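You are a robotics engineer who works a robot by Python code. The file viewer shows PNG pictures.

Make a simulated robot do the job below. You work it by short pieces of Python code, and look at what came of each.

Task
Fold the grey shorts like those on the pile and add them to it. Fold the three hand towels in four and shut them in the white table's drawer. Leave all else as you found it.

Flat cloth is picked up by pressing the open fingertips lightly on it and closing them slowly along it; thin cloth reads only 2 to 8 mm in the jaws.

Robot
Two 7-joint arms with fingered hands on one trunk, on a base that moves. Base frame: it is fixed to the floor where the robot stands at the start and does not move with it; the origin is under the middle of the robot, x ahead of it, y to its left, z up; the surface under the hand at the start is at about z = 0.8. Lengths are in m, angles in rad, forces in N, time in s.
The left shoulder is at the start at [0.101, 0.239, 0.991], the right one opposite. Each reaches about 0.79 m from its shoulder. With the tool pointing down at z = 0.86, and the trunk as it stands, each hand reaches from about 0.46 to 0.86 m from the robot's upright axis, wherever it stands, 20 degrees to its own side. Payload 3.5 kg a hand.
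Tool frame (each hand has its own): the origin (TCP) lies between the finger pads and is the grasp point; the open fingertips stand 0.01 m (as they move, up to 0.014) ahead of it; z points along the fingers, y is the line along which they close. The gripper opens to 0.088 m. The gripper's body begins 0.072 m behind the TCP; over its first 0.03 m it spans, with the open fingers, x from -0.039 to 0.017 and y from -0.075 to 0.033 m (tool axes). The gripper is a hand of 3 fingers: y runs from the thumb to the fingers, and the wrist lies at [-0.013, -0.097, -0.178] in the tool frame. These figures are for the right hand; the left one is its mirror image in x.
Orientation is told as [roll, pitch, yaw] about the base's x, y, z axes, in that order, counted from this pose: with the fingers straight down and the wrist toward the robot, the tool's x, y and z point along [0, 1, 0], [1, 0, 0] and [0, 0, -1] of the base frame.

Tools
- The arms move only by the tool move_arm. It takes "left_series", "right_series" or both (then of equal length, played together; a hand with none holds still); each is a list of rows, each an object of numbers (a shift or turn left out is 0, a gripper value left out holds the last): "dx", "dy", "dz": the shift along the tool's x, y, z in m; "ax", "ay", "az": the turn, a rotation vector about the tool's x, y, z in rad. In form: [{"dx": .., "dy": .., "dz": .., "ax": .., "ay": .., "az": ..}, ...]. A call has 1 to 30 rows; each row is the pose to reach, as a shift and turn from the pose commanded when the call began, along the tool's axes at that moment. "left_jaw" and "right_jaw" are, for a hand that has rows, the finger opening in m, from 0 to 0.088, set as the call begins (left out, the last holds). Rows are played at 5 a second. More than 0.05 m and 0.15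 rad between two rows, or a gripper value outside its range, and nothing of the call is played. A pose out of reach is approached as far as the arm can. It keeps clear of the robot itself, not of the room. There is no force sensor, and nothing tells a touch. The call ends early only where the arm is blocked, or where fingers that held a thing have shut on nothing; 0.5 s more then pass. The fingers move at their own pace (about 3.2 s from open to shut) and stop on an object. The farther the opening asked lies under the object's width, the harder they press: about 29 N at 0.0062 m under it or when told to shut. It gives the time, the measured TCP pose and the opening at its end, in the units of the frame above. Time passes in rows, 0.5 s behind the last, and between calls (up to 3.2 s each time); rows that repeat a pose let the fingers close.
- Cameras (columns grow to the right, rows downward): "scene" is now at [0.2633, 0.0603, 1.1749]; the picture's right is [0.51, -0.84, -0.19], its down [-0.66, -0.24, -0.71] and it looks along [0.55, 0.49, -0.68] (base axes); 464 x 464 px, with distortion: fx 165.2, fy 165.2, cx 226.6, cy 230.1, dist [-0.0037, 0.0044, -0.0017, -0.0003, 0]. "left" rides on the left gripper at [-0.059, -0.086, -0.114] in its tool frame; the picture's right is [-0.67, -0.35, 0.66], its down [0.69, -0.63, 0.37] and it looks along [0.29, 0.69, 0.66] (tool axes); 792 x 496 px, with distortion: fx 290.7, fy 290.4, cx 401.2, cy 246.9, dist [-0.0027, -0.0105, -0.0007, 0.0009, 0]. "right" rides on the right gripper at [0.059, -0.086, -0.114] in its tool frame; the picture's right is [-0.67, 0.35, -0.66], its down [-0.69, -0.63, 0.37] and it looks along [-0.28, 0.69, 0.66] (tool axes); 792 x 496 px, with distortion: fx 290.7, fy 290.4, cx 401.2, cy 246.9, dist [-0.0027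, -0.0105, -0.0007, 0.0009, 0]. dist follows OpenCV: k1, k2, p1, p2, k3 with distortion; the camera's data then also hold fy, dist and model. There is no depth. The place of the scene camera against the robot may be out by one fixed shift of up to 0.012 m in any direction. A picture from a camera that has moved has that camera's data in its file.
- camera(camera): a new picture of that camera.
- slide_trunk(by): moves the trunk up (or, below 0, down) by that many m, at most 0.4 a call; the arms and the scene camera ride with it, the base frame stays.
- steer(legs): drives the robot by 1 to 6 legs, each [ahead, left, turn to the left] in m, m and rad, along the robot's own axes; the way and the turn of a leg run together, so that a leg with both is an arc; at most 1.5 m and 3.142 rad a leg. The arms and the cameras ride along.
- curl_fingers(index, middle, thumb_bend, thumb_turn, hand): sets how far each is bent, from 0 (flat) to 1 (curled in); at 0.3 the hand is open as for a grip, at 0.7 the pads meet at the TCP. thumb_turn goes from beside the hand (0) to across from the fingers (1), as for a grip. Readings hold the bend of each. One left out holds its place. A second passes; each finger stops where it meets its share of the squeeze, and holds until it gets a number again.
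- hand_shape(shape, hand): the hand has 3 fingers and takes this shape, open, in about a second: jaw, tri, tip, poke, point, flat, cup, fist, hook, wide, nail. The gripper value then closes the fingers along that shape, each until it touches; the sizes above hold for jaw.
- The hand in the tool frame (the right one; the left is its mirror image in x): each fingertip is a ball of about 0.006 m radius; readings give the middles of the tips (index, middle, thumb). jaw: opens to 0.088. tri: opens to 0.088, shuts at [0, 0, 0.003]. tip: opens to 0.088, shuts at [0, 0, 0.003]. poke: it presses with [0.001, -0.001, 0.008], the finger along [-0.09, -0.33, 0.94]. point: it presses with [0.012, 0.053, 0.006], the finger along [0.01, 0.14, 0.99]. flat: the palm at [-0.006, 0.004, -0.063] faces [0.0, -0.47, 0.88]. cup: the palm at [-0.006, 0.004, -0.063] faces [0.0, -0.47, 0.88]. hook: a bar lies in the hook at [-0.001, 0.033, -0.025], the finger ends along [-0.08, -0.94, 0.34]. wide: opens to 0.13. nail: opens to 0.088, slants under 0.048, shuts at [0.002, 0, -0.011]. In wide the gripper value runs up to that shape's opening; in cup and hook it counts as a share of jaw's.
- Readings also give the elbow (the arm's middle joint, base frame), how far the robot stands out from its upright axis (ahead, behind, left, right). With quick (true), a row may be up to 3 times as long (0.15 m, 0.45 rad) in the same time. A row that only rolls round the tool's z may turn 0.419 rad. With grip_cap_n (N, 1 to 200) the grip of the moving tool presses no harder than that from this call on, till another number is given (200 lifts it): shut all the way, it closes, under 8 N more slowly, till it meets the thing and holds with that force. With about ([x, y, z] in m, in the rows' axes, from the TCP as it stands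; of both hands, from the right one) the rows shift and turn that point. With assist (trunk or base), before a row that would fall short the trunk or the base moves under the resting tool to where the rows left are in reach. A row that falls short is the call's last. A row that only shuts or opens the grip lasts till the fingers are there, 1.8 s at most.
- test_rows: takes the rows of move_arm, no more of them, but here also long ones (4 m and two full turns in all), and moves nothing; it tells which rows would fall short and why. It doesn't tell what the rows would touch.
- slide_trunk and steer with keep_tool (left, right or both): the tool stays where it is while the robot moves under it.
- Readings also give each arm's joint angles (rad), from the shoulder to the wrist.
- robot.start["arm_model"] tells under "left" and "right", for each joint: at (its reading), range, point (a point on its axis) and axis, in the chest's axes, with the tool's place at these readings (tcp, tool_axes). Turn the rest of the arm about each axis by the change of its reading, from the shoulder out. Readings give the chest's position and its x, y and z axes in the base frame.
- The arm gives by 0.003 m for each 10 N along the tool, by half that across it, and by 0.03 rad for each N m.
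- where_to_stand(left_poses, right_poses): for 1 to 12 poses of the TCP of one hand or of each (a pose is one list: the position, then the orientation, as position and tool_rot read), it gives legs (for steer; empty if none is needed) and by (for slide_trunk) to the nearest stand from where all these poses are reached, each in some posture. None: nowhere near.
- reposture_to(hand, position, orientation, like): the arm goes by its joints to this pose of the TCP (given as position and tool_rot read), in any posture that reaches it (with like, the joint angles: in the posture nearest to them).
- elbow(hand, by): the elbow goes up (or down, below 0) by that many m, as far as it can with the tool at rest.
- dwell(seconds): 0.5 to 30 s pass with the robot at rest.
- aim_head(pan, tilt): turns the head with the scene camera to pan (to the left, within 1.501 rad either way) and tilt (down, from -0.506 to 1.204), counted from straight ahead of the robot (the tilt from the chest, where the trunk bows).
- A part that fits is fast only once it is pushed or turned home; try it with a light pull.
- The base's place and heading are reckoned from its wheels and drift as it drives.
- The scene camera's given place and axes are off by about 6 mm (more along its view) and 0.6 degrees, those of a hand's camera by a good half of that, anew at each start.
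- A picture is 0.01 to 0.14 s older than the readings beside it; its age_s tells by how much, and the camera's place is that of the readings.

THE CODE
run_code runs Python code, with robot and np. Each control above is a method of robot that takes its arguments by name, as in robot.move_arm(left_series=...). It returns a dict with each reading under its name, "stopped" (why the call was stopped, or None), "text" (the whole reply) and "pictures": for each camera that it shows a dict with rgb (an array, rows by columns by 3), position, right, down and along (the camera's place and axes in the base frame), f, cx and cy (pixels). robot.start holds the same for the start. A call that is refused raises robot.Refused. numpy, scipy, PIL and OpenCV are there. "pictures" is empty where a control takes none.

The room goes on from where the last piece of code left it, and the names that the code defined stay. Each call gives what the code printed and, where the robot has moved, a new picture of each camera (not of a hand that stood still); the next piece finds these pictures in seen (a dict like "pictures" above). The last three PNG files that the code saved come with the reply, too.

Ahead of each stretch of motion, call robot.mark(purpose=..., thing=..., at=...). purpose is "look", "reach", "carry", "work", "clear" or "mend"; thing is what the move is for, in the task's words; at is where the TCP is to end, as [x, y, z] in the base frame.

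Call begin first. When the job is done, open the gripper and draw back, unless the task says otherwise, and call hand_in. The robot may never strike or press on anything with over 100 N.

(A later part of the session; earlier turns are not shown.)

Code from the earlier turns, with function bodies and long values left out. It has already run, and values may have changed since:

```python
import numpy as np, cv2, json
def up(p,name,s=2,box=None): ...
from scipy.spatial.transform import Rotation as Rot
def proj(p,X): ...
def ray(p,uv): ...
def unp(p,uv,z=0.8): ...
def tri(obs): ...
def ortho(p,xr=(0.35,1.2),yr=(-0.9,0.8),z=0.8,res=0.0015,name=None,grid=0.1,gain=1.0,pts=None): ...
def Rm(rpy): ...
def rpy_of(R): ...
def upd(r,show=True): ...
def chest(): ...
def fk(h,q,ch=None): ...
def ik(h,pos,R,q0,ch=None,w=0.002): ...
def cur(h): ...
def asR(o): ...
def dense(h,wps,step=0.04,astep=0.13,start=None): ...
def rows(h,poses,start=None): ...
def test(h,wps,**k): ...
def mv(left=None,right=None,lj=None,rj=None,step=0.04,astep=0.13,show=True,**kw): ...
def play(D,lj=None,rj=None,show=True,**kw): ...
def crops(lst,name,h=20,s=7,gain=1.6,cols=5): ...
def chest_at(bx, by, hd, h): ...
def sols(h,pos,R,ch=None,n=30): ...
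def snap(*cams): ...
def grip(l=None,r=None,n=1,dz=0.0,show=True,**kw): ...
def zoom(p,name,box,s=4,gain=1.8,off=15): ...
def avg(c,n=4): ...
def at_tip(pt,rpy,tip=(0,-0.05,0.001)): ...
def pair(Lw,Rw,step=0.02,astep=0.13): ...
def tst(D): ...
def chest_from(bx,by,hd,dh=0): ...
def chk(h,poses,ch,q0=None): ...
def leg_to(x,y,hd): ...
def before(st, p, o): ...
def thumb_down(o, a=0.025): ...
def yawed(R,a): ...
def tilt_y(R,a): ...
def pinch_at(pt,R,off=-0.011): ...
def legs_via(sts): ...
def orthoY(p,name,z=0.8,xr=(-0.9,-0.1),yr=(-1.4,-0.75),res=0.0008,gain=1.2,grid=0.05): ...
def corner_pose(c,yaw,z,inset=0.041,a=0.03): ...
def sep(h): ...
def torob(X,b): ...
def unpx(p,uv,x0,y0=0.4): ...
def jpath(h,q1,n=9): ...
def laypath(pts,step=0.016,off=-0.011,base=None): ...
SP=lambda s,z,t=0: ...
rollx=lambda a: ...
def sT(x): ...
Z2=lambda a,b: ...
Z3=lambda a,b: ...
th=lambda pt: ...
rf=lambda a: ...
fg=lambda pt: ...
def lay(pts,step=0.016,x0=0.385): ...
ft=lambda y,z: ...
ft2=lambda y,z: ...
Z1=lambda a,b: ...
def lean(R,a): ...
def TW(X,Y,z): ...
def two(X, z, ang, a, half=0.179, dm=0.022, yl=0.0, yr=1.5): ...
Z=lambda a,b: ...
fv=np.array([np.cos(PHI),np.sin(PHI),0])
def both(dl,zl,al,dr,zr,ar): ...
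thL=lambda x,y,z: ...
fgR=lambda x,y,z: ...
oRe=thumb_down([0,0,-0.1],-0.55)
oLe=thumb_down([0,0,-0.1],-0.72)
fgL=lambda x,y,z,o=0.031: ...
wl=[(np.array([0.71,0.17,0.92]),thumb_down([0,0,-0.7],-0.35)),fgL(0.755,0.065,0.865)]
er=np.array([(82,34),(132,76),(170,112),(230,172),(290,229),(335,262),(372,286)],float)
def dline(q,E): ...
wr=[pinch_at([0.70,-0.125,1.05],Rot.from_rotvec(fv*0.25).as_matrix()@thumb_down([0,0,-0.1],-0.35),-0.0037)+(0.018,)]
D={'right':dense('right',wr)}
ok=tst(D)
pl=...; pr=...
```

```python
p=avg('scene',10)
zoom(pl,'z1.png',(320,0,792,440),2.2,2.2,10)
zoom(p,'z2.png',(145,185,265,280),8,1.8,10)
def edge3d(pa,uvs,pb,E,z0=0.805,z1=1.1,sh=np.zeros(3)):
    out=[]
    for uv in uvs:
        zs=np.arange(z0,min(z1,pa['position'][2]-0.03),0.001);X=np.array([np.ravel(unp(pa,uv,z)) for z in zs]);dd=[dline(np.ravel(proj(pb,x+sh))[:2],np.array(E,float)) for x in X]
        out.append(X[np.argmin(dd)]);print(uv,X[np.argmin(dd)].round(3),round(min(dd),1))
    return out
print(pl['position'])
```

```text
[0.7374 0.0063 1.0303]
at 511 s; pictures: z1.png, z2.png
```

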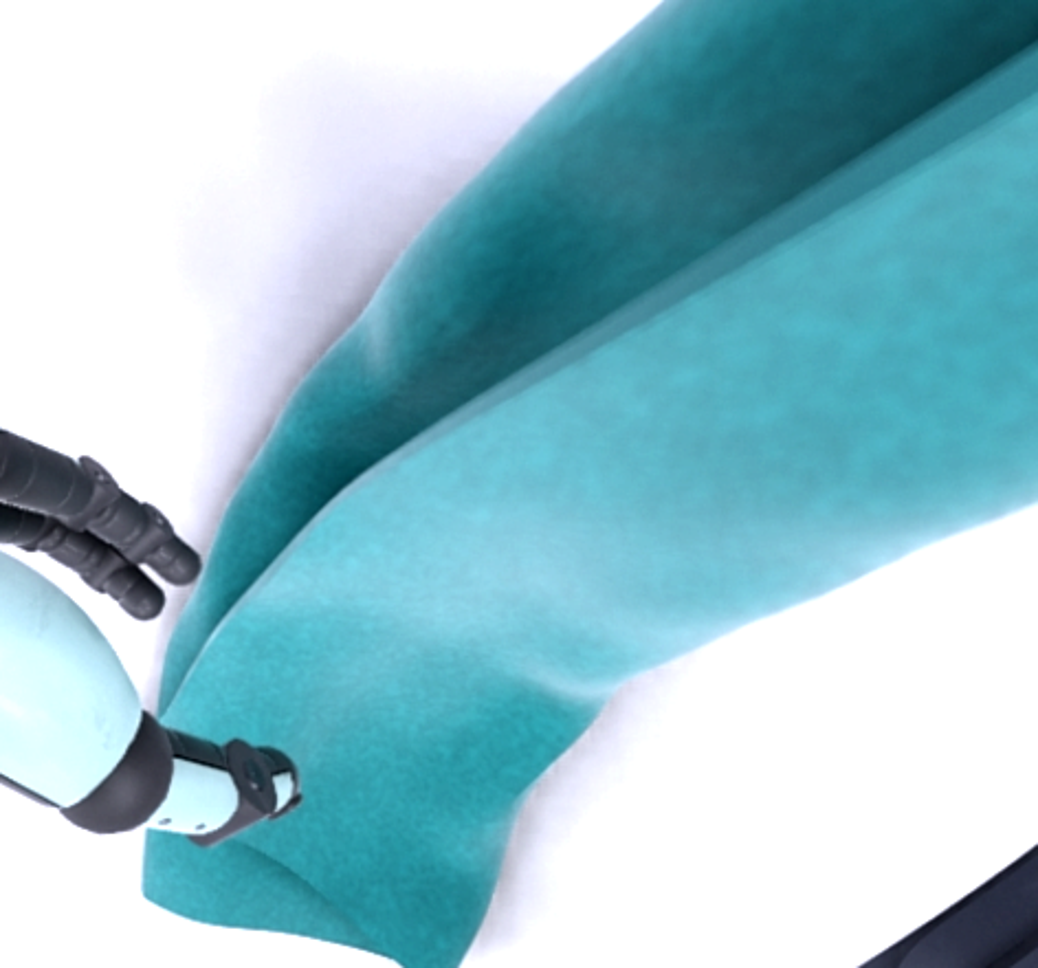

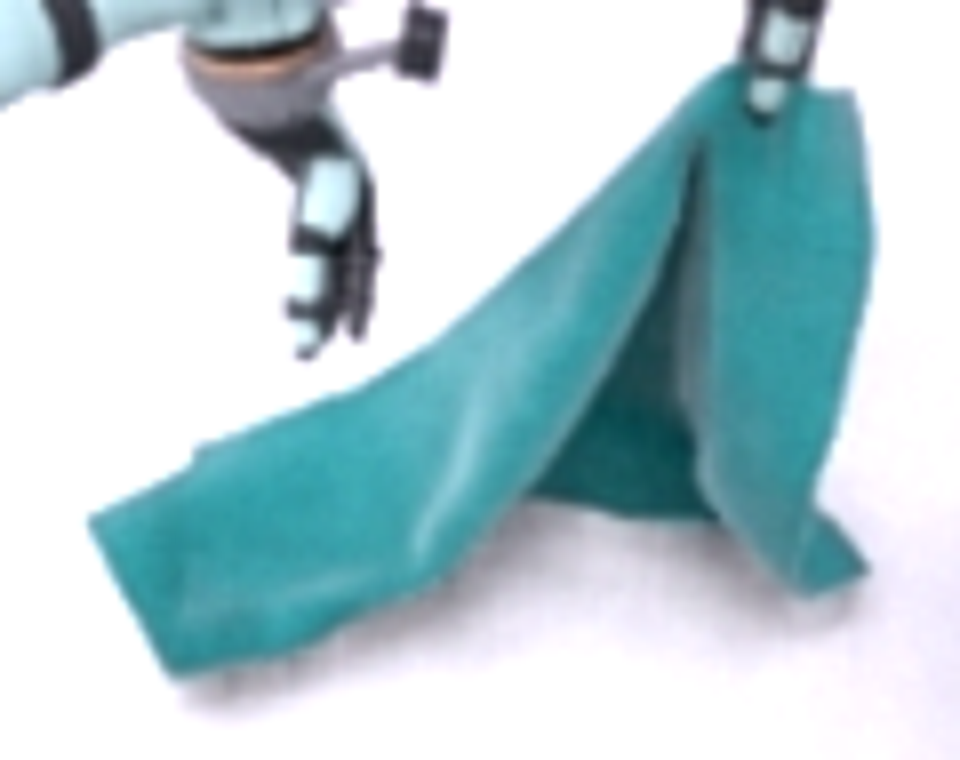

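```python
Zs=lambda a,b:(145+a/8-.5,185+b/8-.5); Zl=lambda a,b:(320+a/2.2-.5,b/2.2-.5)
E=[Zs(*q) for q in [(197,450),(270,422),(360,388),(440,338),(560,225),(700,88)]]
edge3d(pl,[Zl(*q) for q in [(165,715),(215,632),(275,562),(350,487),(480,398),(700,262)]],p,E,sh=np.array([0.004,0.007,0]))
print(unp(p,Zs(197,450),0.82)-[0.004,0.007,0])
```

```text
(394.5, 324.5) [0.728 0.124 0.813] 0.0
(417.22727272727275, 286.77272727272725) [0.735 0.08  0.829] 0.0
(444.5, 254.95454545454544) [0.735 0.044 0.852] 0.0
(478.59090909090907, 220.86363636363635) [0.734 0.014 0.879] 0.1
(537.6818181818181, 180.4090909090909) [ 0.728 -0.012  0.915] 0.0
(637.6818181818181, 118.59090909090908) [ 0.722 -0.032  0.944] 0.1
[[0.7132 0.1421 0.82  ]]
at 511 s; pictures: none, as the robot has not moved
```

```python
wl=[fgL(0.762,0.028,0.846)+(0.015,),fgL(0.712,0.026,0.838)+(0.012,),fgL(0.710,0.07,0.836)+(0.011,),fgL(0.700,0.112,0.834)+(0.011,)]
D={'left':dense('left',wl)}; ok=tst(D);print(len(D['left']),ok)
if ok:
    play(D)
    pl=avg('left',4);pr=avg('right',4);p=avg('scene',6)
    zoom(pl,'z1.png',(280,150,640,496),2.8,2.2,10)
    zoom(p,'z2.png',(135,195,235,280),9,1.8,10)
```

```text
17 True
t 515.1 stopped None
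  left [0.6782, 0.1126, 0.8567] [-0.007, 0.721, -0.106] gap 0.0497 q [1.223, 0.817, -1.138, 1.382, 1.974, -1.822, 1.292] elb [0.507, 0.31, 1.096]
  right [0.7031, -0.1239, 1.0489] [0.26, 0.326, -0.016] gap 0.0 q [1.735, 0.867, -1.319, 1.621, 1.972, -1.471, 1.686] elb [0.502, -0.422, 1.235]
  base [0.1731, -0.061, -0.034] trunk [-0.239, 0.216] chest [0.1834, -0.0593, 1.1631] [0.9913, -0.0344, -0.1268] out [0.6, 0.26, 0.45, 0.42]
at 516 s; pictures: scene, left, z1.png, z2.png
```

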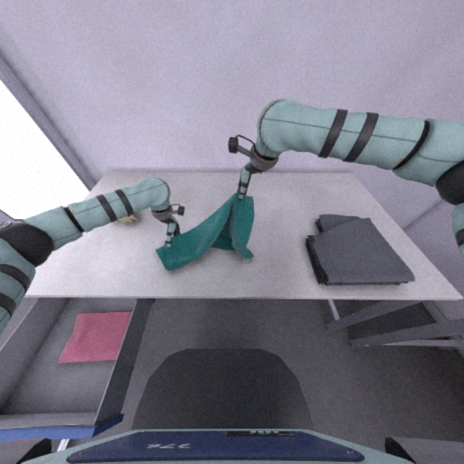

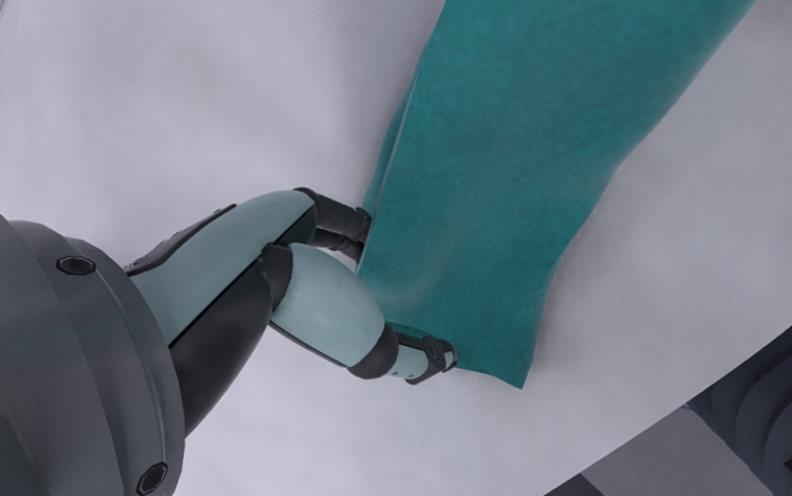

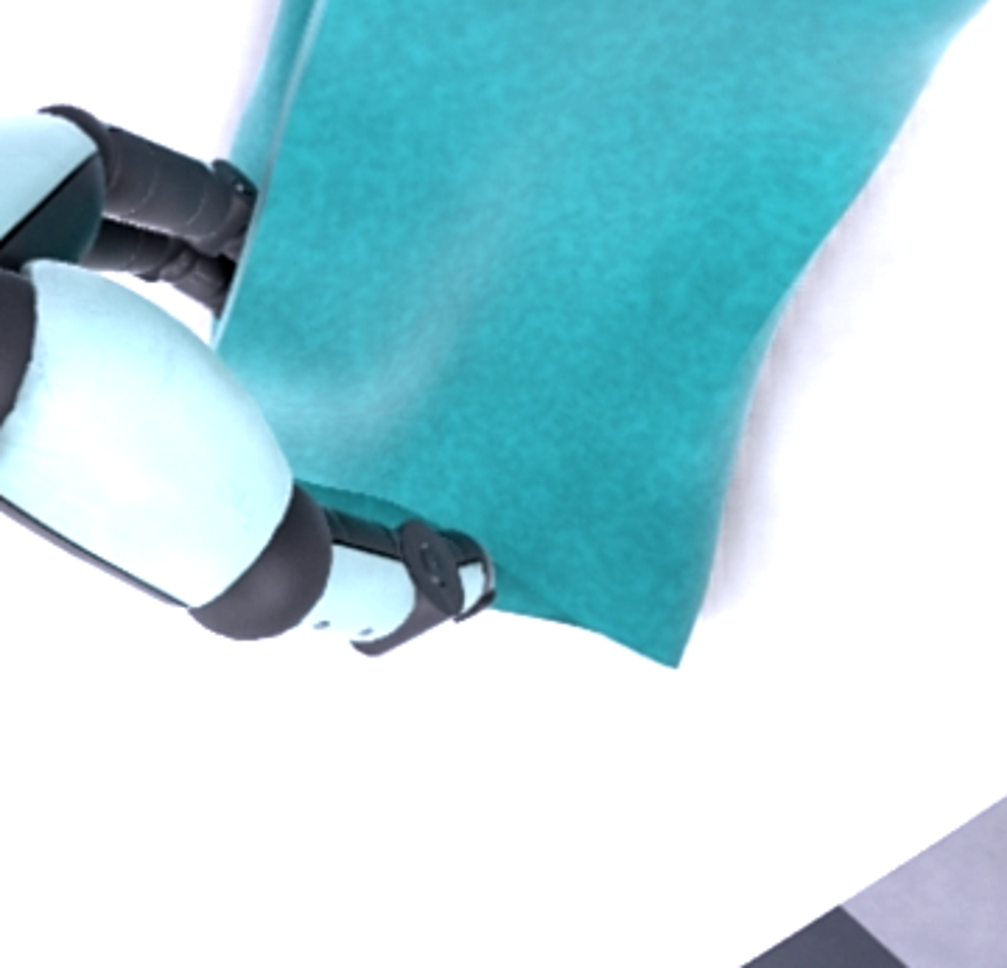

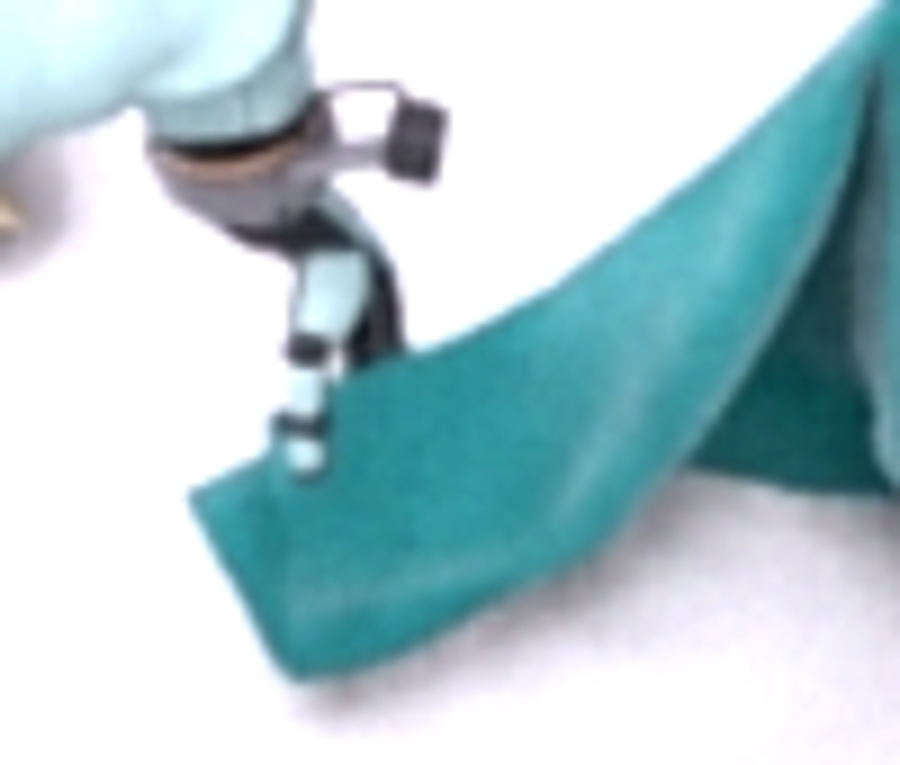

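```python
print(unp(pl,(280+310/2.8,150+485/2.8),0.835),unp(p,(135+272/9,195+420/9),0.84)-[0.004,0.007,0],unp(pl,(280+240/2.8,150+270/2.8),0.852))
pL,RL=cur('left')
D={'left':dense('left',[(pL+[0,0.008,0]+RL[:,1]*0.004,RL,0.005),(pL+[0,0.008,0.008]+RL[:,1]*0.02,RL,0.002)])}
play(D,lj=0); print(sep('left'))
pl=avg('left',3);zoom(pl,'z1.png',(280,150,640,496),2.8,2.2,10)
```

```text
[[0.6775 0.1432 0.835 ]] [[0.6944 0.1483 0.84  ]] [[0.7156 0.1093 0.852 ]]
t 517.9 stopped None
  left [0.6935, 0.1186, 0.8517] [-0.007, 0.723, -0.107] gap 0.0 q [1.229, 0.785, -1.129, 1.286, 1.963, -1.819, 1.223] elb [0.511, 0.302, 1.094]
  right [0.7032, -0.1241, 1.0488] [0.26, 0.326, -0.016] gap 0.0 q [1.735, 0.867, -1.319, 1.621, 1.972, -1.471, 1.686] elb [0.502, -0.422, 1.235]
  base [0.1731, -0.061, -0.034] trunk [-0.239, 0.216] chest [0.1836, -0.0595, 1.1631] [0.9913, -0.0344, -0.127] out [0.62, 0.26, 0.44, 0.42]
(0.0132, -0.0041)
at 518 s; pictures: scene, left, z1.png
```

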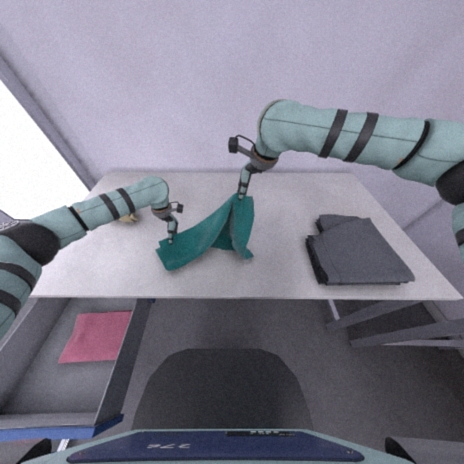

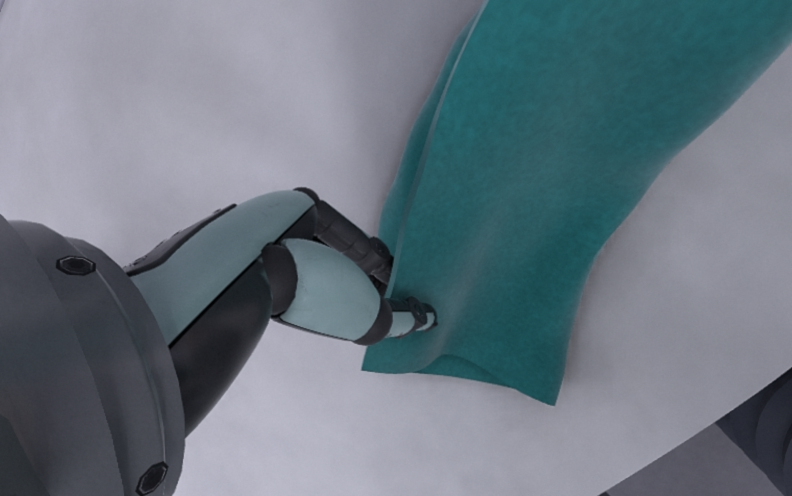

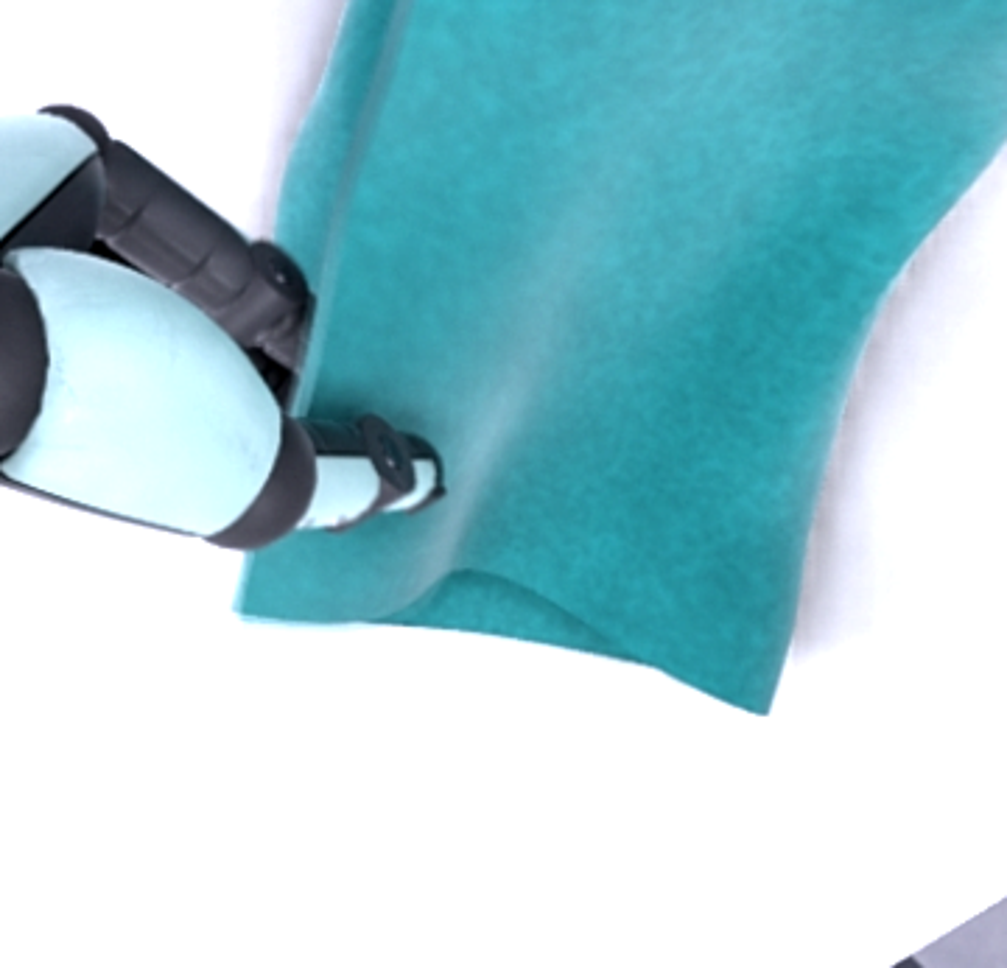

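```python
PHI=-0.05
fv=np.array([np.cos(PHI),np.sin(PHI),0]); lv=np.array([-np.sin(PHI),np.cos(PHI),0])
def TW(X,Y,z): return np.array([0.70,0.05,0])+fv*(X-0.70)+lv*Y+np.array([0,0,z])
def E2(X,z,a,half=0.176,yl=0,yr=0,dz=0): return pinch_at(TW(X,half,z+dz),lean([0,0,PHI+yl],a),-0.004),pinch_at(TW(X,-half,z-dz),lean([0,0,PHI+yr],a),-0.004)
W=[(pinch_at([0.68,0.17,0.97],lean([0,0,-0.08],-0.45),-0.004),pinch_at([0.68,-0.125,1.09],lean([0,0,-0.05],-0.3),-0.004)),E2(0.64,1.14,-0.15),E2(0.58,1.15,-0.15)]
D=pair([w[0] for w in W],[w[1] for w in W],0.025); ok=tst(D);print(len(D['left']),ok)
if ok:
    robot.mark(purpose='work',thing='teal hand towel',at=W[-1][0][0].round(3).tolist())
    play(D); print(sep('left'),sep('right'))
    p=avg('scene',4); zoom(p,'z1.png',(30,110,330,340),3.2,1.4,0)
```

```text
17 True
t 522.3 stopped None
  left [0.5907, 0.2313, 1.1492] [-0.002, 0.148, -0.047] gap 0.0 q [1.401, 1.731, -0.754, 2.162, 2.236, -1.777, 1.401] elb [0.333, 0.45, 1.262]
  right [0.5748, -0.1187, 1.15] [0.0, 0.152, -0.049] gap 0.0 q [2.19, 0.967, -1.424, 2.054, 2.206, -1.761, 2.126] elb [0.453, -0.412, 1.354]
  base [0.1731, -0.061, -0.034] trunk [-0.239, 0.216] chest [0.1809, -0.0585, 1.1638] [0.9917, -0.0345, -0.1241] out [0.46, 0.26, 0.59, 0.4]
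(0.0098, -0.0024) (0.006, -0.004)
at 523 s; pictures: scene, right, left, z1.png
```

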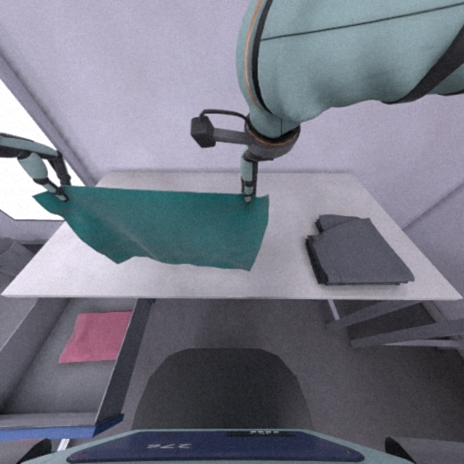

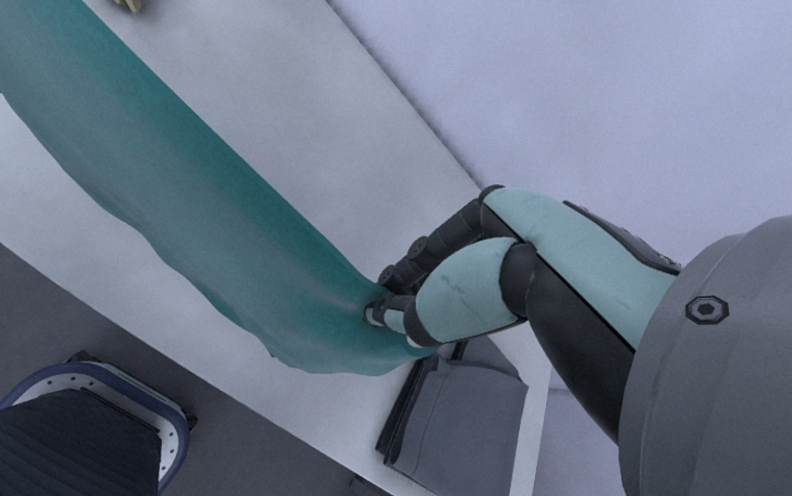

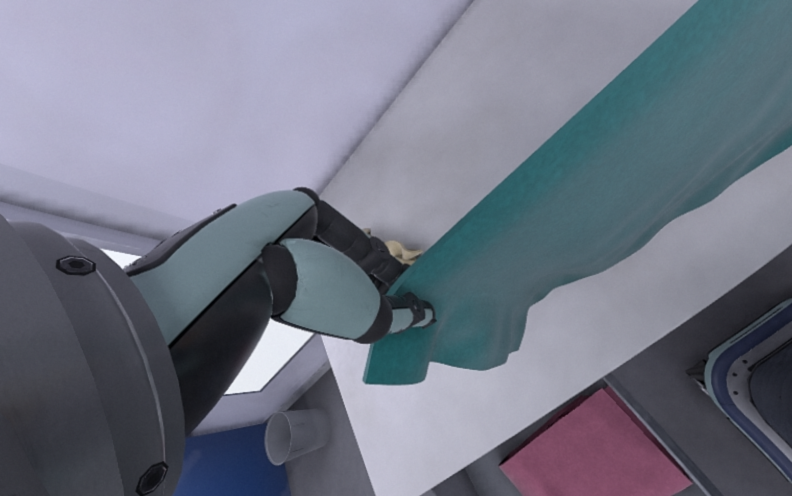

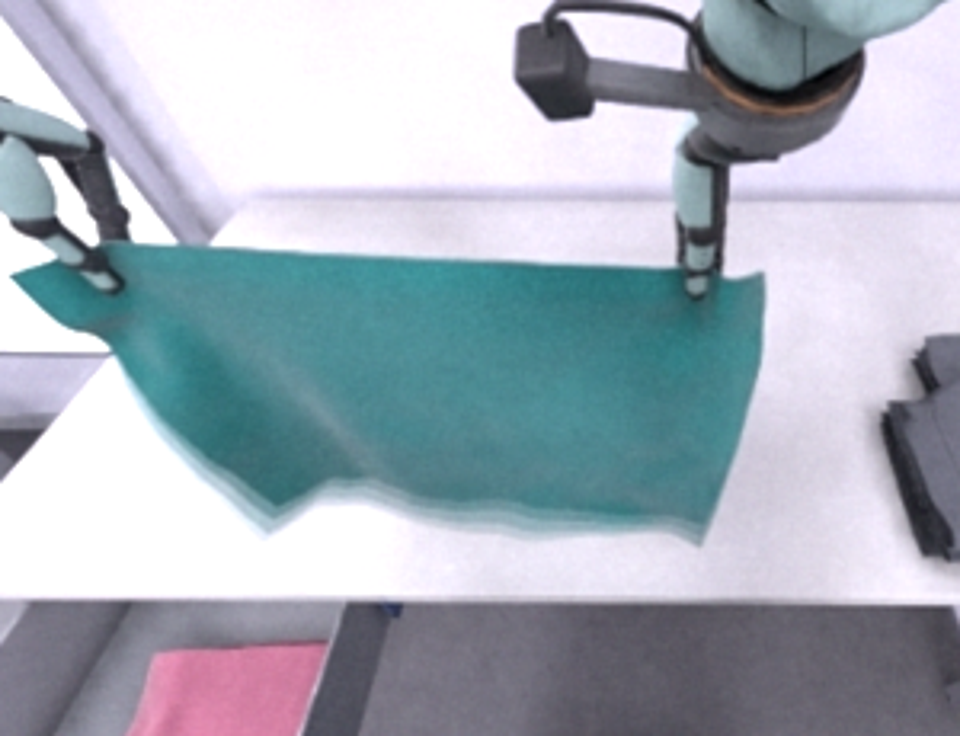

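```python
p=avg('scene',10);pl=avg('left',4);pr=avg('right',4)
zoom(p,'z1.png',(100,230,280,290),5,1.4,0)
def onx(pp,uv,x):
    dd=np.ravel(ray(pp,uv));o=np.array(pp['position']);return (o+dd*(x-o[0])/dd[0]).round(3)
for uv,x in [((249,273),0.575),((190,268),0.585),((116,266),0.595)]: print(onx(p,uv,x))
print(tri([(p,(116,265)),(pl,(518,350))]),tri([(p,(249,272)),(pr,(272,356))]))
W=[E2(0.47,1.11,-0.5),E2(0.47,1.075,-0.5),E2(0.60,1.07,-0.1),E2(0.70,1.02,0.1),E2(0.775,0.945,0.1),E2(0.75,0.925,0.3),E2(0.70,0.89,0.5),E2(0.635,0.84,0.6)]
chk('left',[w[0] for w in W],chest());chk('right',[w[1] for w in W],chest())
D=pair([w[0] for w in W],[w[1] for w in W],0.035); print(len(D['left']),tst(D))
```

```text
[ 0.575 -0.152  0.808]
[0.585 0.051 0.84 ]
[0.595 0.296 0.851]
(array([0.5811, 0.2675, 0.8891]), [0.0042, 0.0042]) (array([ 0.5532, -0.1464,  0.8636]), [0.0028, 0.0028])
  left [0.483 0.237 1.108] err 0.000 0.00 marg 0.18 [ 1.36  1.89 -0.81  2.33  2.58 -1.88  1.44] elb [0.29 0.46 1.27]
  left [0.483 0.237 1.073] err 0.000 0.00 marg 0.13 [ 1.28  1.9  -0.86  2.39  2.43 -1.74  1.39] elb [0.28 0.46 1.27]
  left [0.613 0.231 1.07 ] err 0.000 0.00 marg 0.29 [ 1.21  1.71 -0.84  2.23  1.87 -1.48  1.34] elb [0.34 0.45 1.24]
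  left [0.713 0.226 1.02 ] err 0.000 0.00 marg 0.50 [ 1.09  1.46 -0.88  2.01  1.4  -1.27  1.3 ] elb [0.39 0.44 1.18]
  left [0.788 0.222 0.945] err 0.000 0.00 marg 0.85 [ 1.07  1.19 -0.95  1.66  1.22 -1.13  1.14] elb [0.44 0.4  1.13]
  left [0.763 0.223 0.926] err 0.000 0.00 marg 0.65 [ 0.83  1.24 -0.85  1.87  0.8  -1.01  1.36] elb [0.4  0.43 1.1 ]
  left [0.712 0.226 0.892] err 0.000 0.00 marg 0.46 [ 0.46  1.21 -0.69  2.05  0.25 -0.95  1.61] elb [0.34 0.44 1.05]
  left [0.647 0.229 0.842] err 0.000 0.00 marg 0.39 [ 0.13  1.14 -0.62  2.12 -0.24 -0.9   1.81] elb [0.27 0.44 1.02]
  right [ 0.465 -0.114  1.108] err 0.000 0.00 marg 0.30 [ 2.17  0.96 -1.43  2.22  2.48 -1.67  2.2 ] elb [ 0.45 -0.41  1.35]
  right [ 0.465 -0.114  1.073] err 0.000 0.00 marg 0.25 [ 2.1   0.93 -1.45  2.26  2.35 -1.62  2.24] elb [ 0.47 -0.41  1.33]
  right [ 0.595 -0.121  1.07 ] err 0.000 0.00 marg 0.39 [ 2.02  0.91 -1.5   2.12  1.89 -1.66  2.2 ] elb [ 0.48 -0.41  1.31]
  right [ 0.695 -0.126  1.02 ] err 0.000 0.00 marg 0.60 [ 1.84  0.82 -1.56  1.91  1.45 -1.54  2.11] elb [ 0.5  -0.4   1.26]
  right [ 0.77  -0.13   0.945] err 0.000 0.00 marg 0.95 [ 1.68  0.68 -1.6   1.56  1.24 -1.3   1.9 ] elb [ 0.52 -0.38  1.2 ]
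  right [ 0.745 -0.128  0.926] err 0.000 0.00 marg 0.75 [ 1.59  0.69 -1.63  1.77  0.93 -1.47  2.22] elb [ 0.52 -0.39  1.17]
  right [ 0.695 -0.126  0.892] err 0.000 0.00 marg 0.47 [ 1.42  0.65 -1.67  1.94  0.67 -1.82  2.53] elb [ 0.51 -0.39  1.12]
  right [ 0.63  -0.123  0.842] err 0.000 0.00 marg 0.30 [ 1.18  0.56 -1.72  2.    0.5  -2.13  2.7 ] elb [ 0.49 -0.39  1.04]
24 True
at 528 s; pictures: scene, z1.png
```

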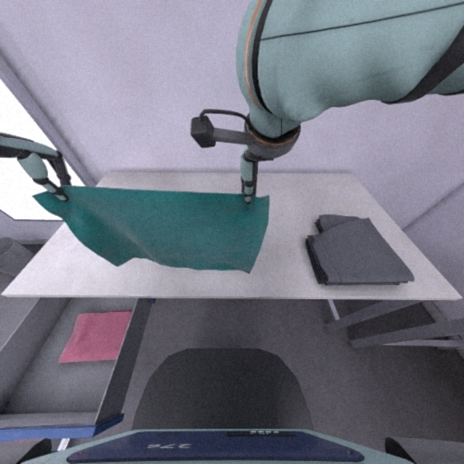

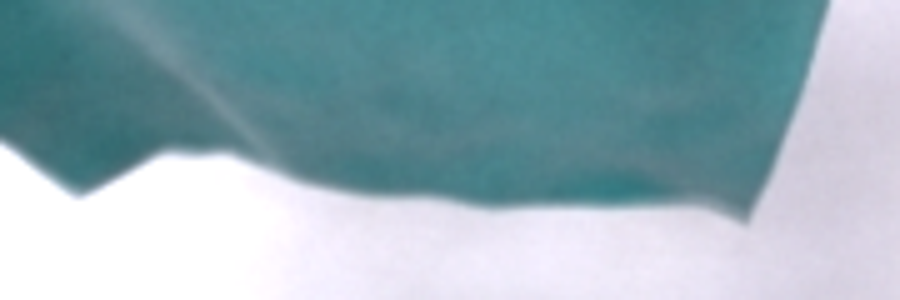

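```python
W=[E2(0.47,1.105,-0.5),E2(0.465,1.05,-0.5),E2(0.62,1.048,-0.1),E2(0.70,1.01,0.0),E2(0.775,0.945,0.1)]
D=pair([w[0] for w in W],[w[1] for w in W],0.022); ok=tst(D);print(len(D['left']),ok)
if ok:
    play(D); print(sep('left'),sep('right'))
    p=avg('scene',4); ortho(p,(0.48,0.92),(-0.25,0.4),0.805,0.0008,'o1.png',grid=0.05,gain=1.5)
    pl=avg('left',3); ortho(pl,(0.48,0.92),(-0.25,0.4),0.805,0.0008,'o2.png',grid=0.05,gain=1.5)
    pr=avg('right',3); ortho(pr,(0.48,0.92),(-0.25,0.4),0.805,0.0008,'o3.png',grid=0.05,gain=1.5)
```

```text
27 True
t 534.8 stopped None
  left [0.7884, 0.2224, 0.946] [0.002, -0.096, -0.051] gap 0.0 q [1.056, 1.199, -0.916, 1.688, 1.23, -1.166, 1.152] elb [0.437, 0.406, 1.127]
  right [0.7705, -0.1289, 0.9455] [-0.002, -0.096, -0.052] gap 0.0 q [1.667, 0.689, -1.564, 1.59, 1.246, -1.347, 1.908] elb [0.523, -0.381, 1.194]
  base [0.1731, -0.061, -0.034] trunk [-0.239, 0.216] chest [0.1839, -0.0587, 1.1629] [0.9913, -0.0345, -0.1274] out [0.64, 0.26, 0.54, 0.38]
(0.0092, -0.0021) (0.0049, -0.0031)
at 535 s; pictures: scene, right, left, o1.png, o2.png, o3.png
```

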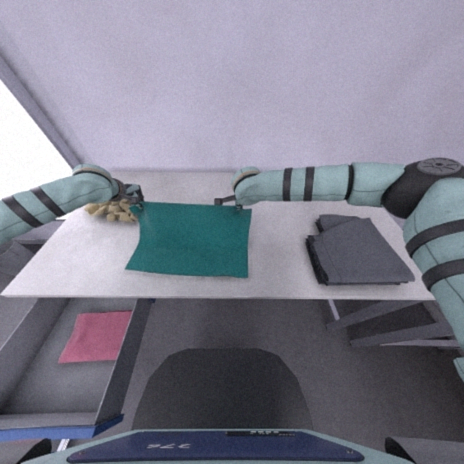

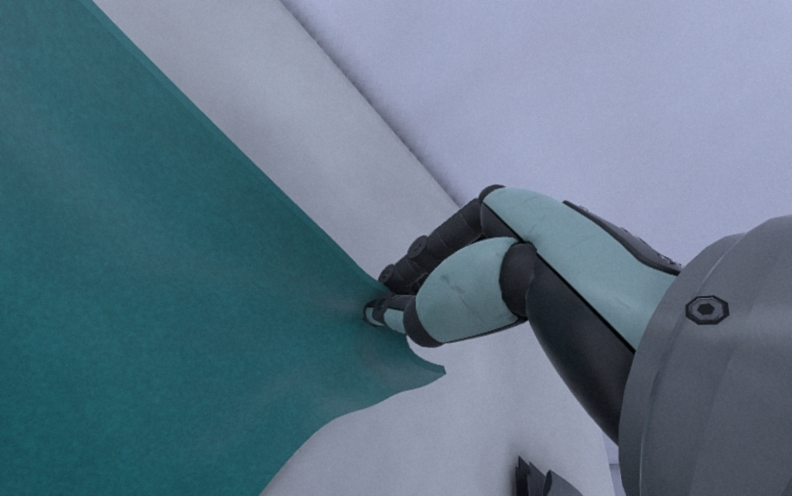

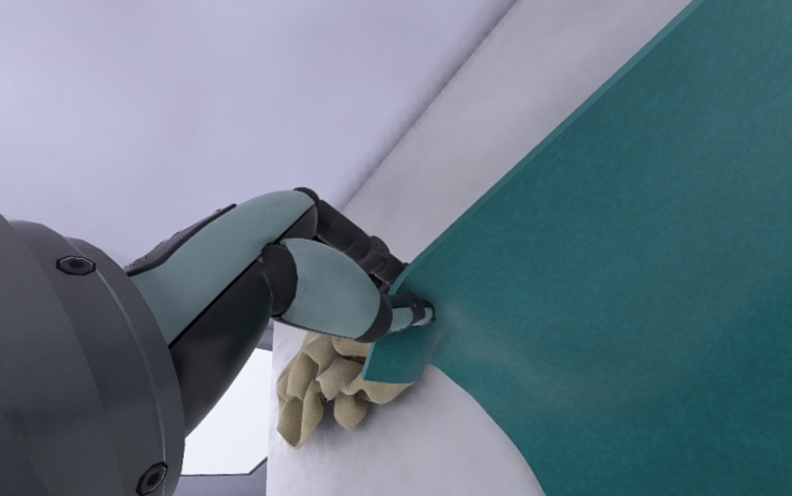

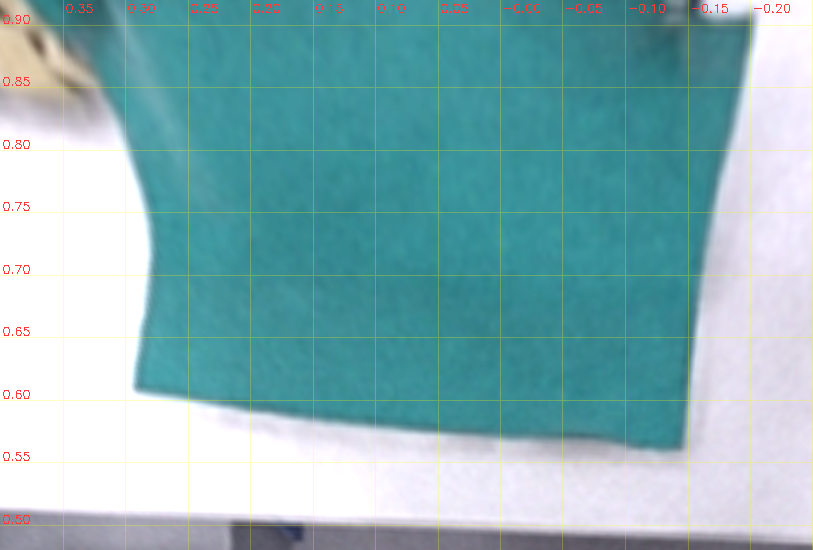

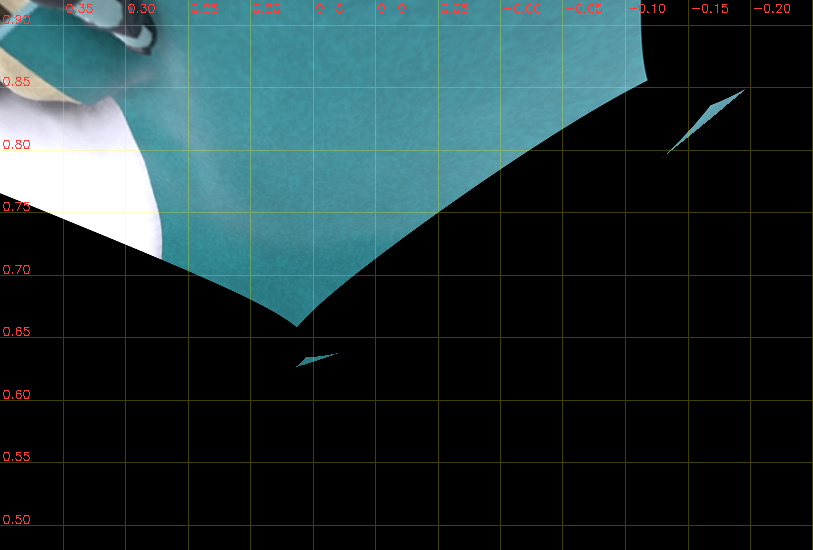

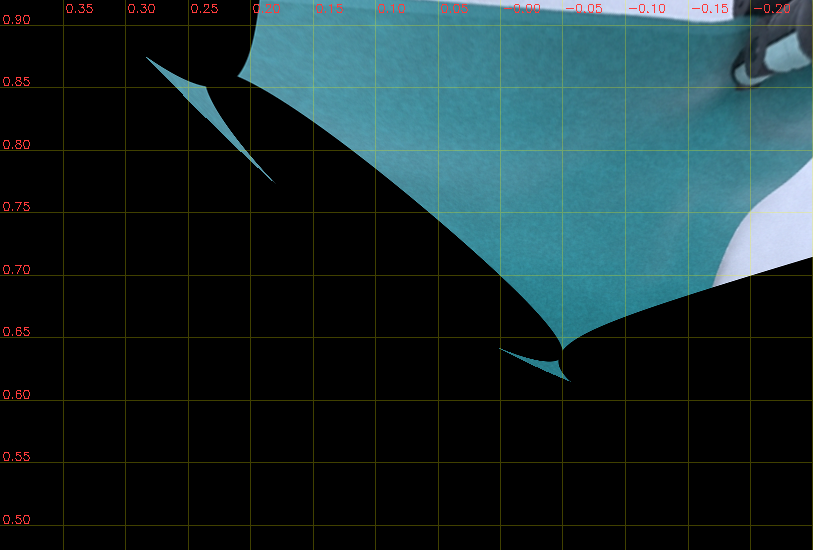

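```python
PHI=-0.11
fv=np.array([np.cos(PHI),np.sin(PHI),0]); lv=np.array([-np.sin(PHI),np.cos(PHI),0])
Lf=np.array([0.627,0.240,0]); Rf=np.array([0.587,-0.111,0])
def both(d,z,a): return pinch_at(Lf+fv*d+[0,0,z],lean([0,0,PHI],a),-0.003),pinch_at(Rf+fv*d+[0,0,z],lean([0,0,PHI],a),-0.003)
W=[both(0.115,0.935,0.2),both(0.06,0.905,0.4),both(0.02,0.865,0.55),both(0,0.833,0.65)]
D=pair([w[0] for w in W],[w[1] for w in W],0.016); ok=tst(D);print(len(D['left']),ok)
if ok:
    play(D); print(sep('left'),sep('right'))
    p=avg('scene',4); ortho(p,(0.48,0.85),(-0.25,0.4),0.808,0.0007,'o1.png',grid=0.05,gain=1.5)
```

```text
16 True
t 538.8 stopped None
  left [0.6297, 0.2389, 0.8343] [0.005, -0.649, -0.113] gap 0.0 q [0.023, 1.18, -0.597, 2.124, -0.483, -0.792, 1.941] elb [0.249, 0.451, 1.027]
  right [0.5902, -0.1117, 0.8348] [0.007, -0.653, -0.113] gap 0.0 q [0.951, 0.48, -1.607, 2.03, 0.4, -2.363, 2.683] elb [0.448, -0.384, 0.975]
  base [0.1731, -0.061, -0.034] trunk [-0.239, 0.216] chest [0.1812, -0.0584, 1.1624] [0.9915, -0.0345, -0.1254] out [0.47, 0.26, 0.59, 0.38]
(0.0086, -0.0024) (0.0047, -0.0031)
at 539 s; pictures: scene, right, left, o1.png
```

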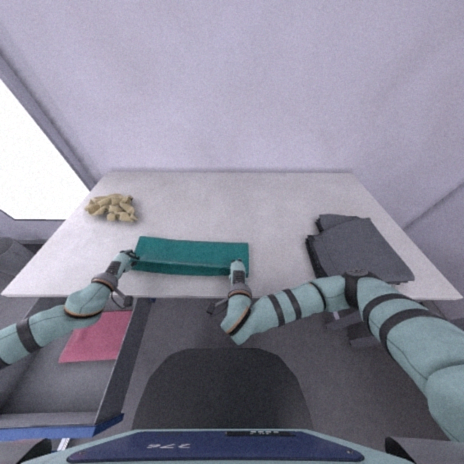

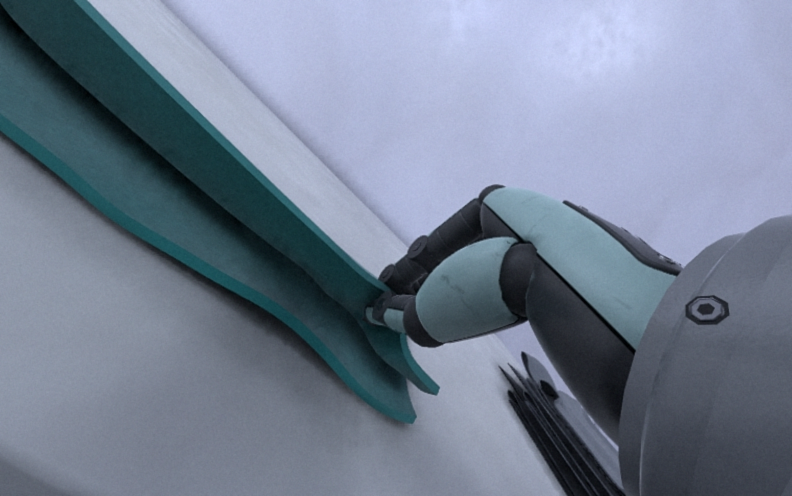

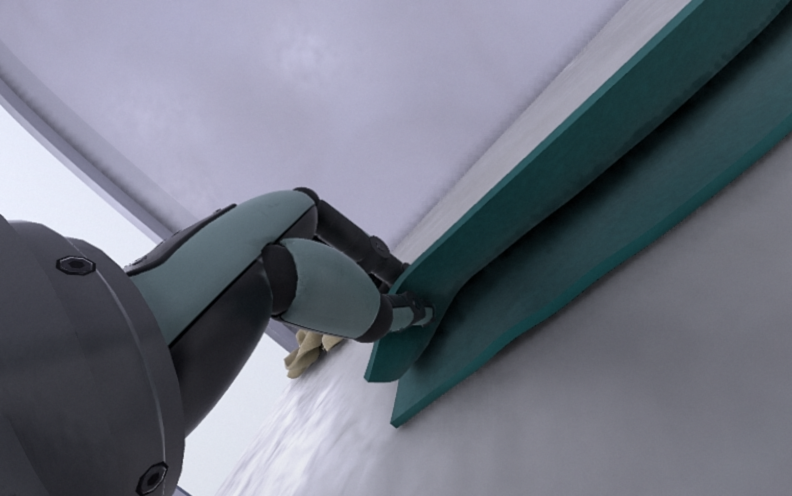

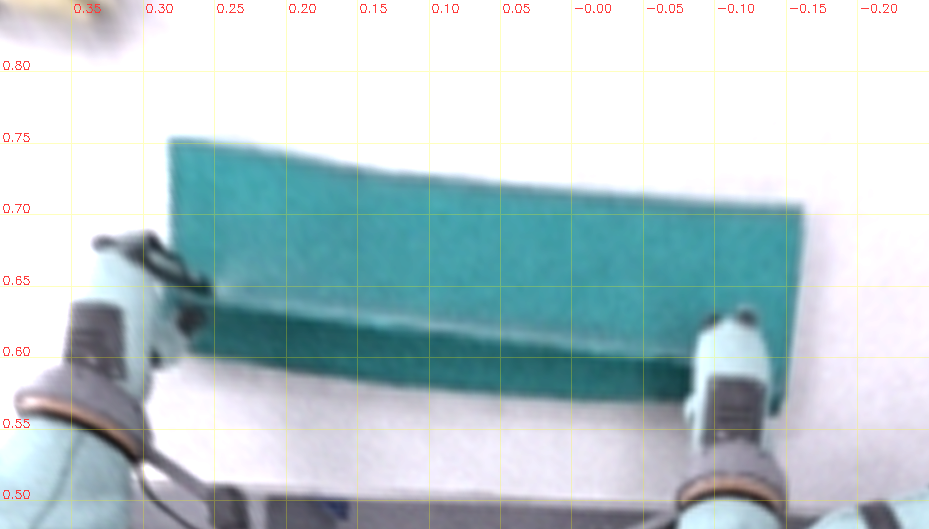

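```python
W=[both(-0.007,0.827,0.68)]
D=pair([w[0] for w in W],[w[1] for w in W],0.005); play(D,show=False)
oP=thumb_down([0,0,-1.66],0.055)
wl=[both(-0.011,0.829,0.68)[0]+(0.0015,),both(-0.045,0.845,0.65)[0]+(0.009,),both(-0.04,0.89,0.4)[0]+(0.02,),(np.array([0.675,0.225,0.91]),oP,0.03)]
wr=[both(-0.011,0.829,0.68)[1]+(0.0015,),both(-0.045,0.845,0.65)[1]+(0.009,),both(-0.04,0.89,0.4)[1]+(0.02,),(np.array([0.66,-0.33,0.98]),Rm([0,0,0.9]),0.021)]
D={'left':dense('left',wl),'right':dense('right',wr)};print({h:len(D[h]) for h in D})
ok=tst(D);print(ok)
if ok:
    robot.mark(purpose='clear',thing='teal hand towel',at=[0.675,0.225,0.91])
    play(D,lj=0.05,rj=0.05)
    p=avg('scene',6); ortho(p,(0.48,0.85),(-0.25,0.4),0.81,0.0007,'o1.png',grid=0.05,gain=1.5)
    pr=avg('right',3); ortho(pr,(0.48,0.85),(-0.25,0.4),0.81,0.0007,'o2.png',grid=0.05,gain=1.5)
    pl=avg('left',3); ortho(pl,(0.48,0.85),(-0.25,0.4),0.81,0.0007,'o3.png',grid=0.05,gain=1.5)
```

```text
{'left': 24, 'right': 24}
True
t 545.2 stopped None
  left [0.675, 0.2251, 0.9097] [0.003, -0.052, -1.656] gap 0.0504 q [1.887, 1.19, -2.388, 1.431, -0.347, 1.101, 0.843] elb [0.469, 0.362, 1.262]
  right [0.6585, -0.3317, 0.9808] [-0.004, -0.002, 0.894] gap 0.0497 q [1.206, 1.466, -1.098, 1.894, 2.058, -0.96, -0.045] elb [0.363, -0.569, 1.193]
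  base [0.1731, -0.061, -0.034] trunk [-0.239, 0.216] chest [0.1831, -0.06, 1.1621] [0.9913, -0.0343, -0.1273] out [0.57, 0.26, 0.5, 0.57]
at 545 s; pictures: scene, right, left, o1.png, o2.png, o3.png
```

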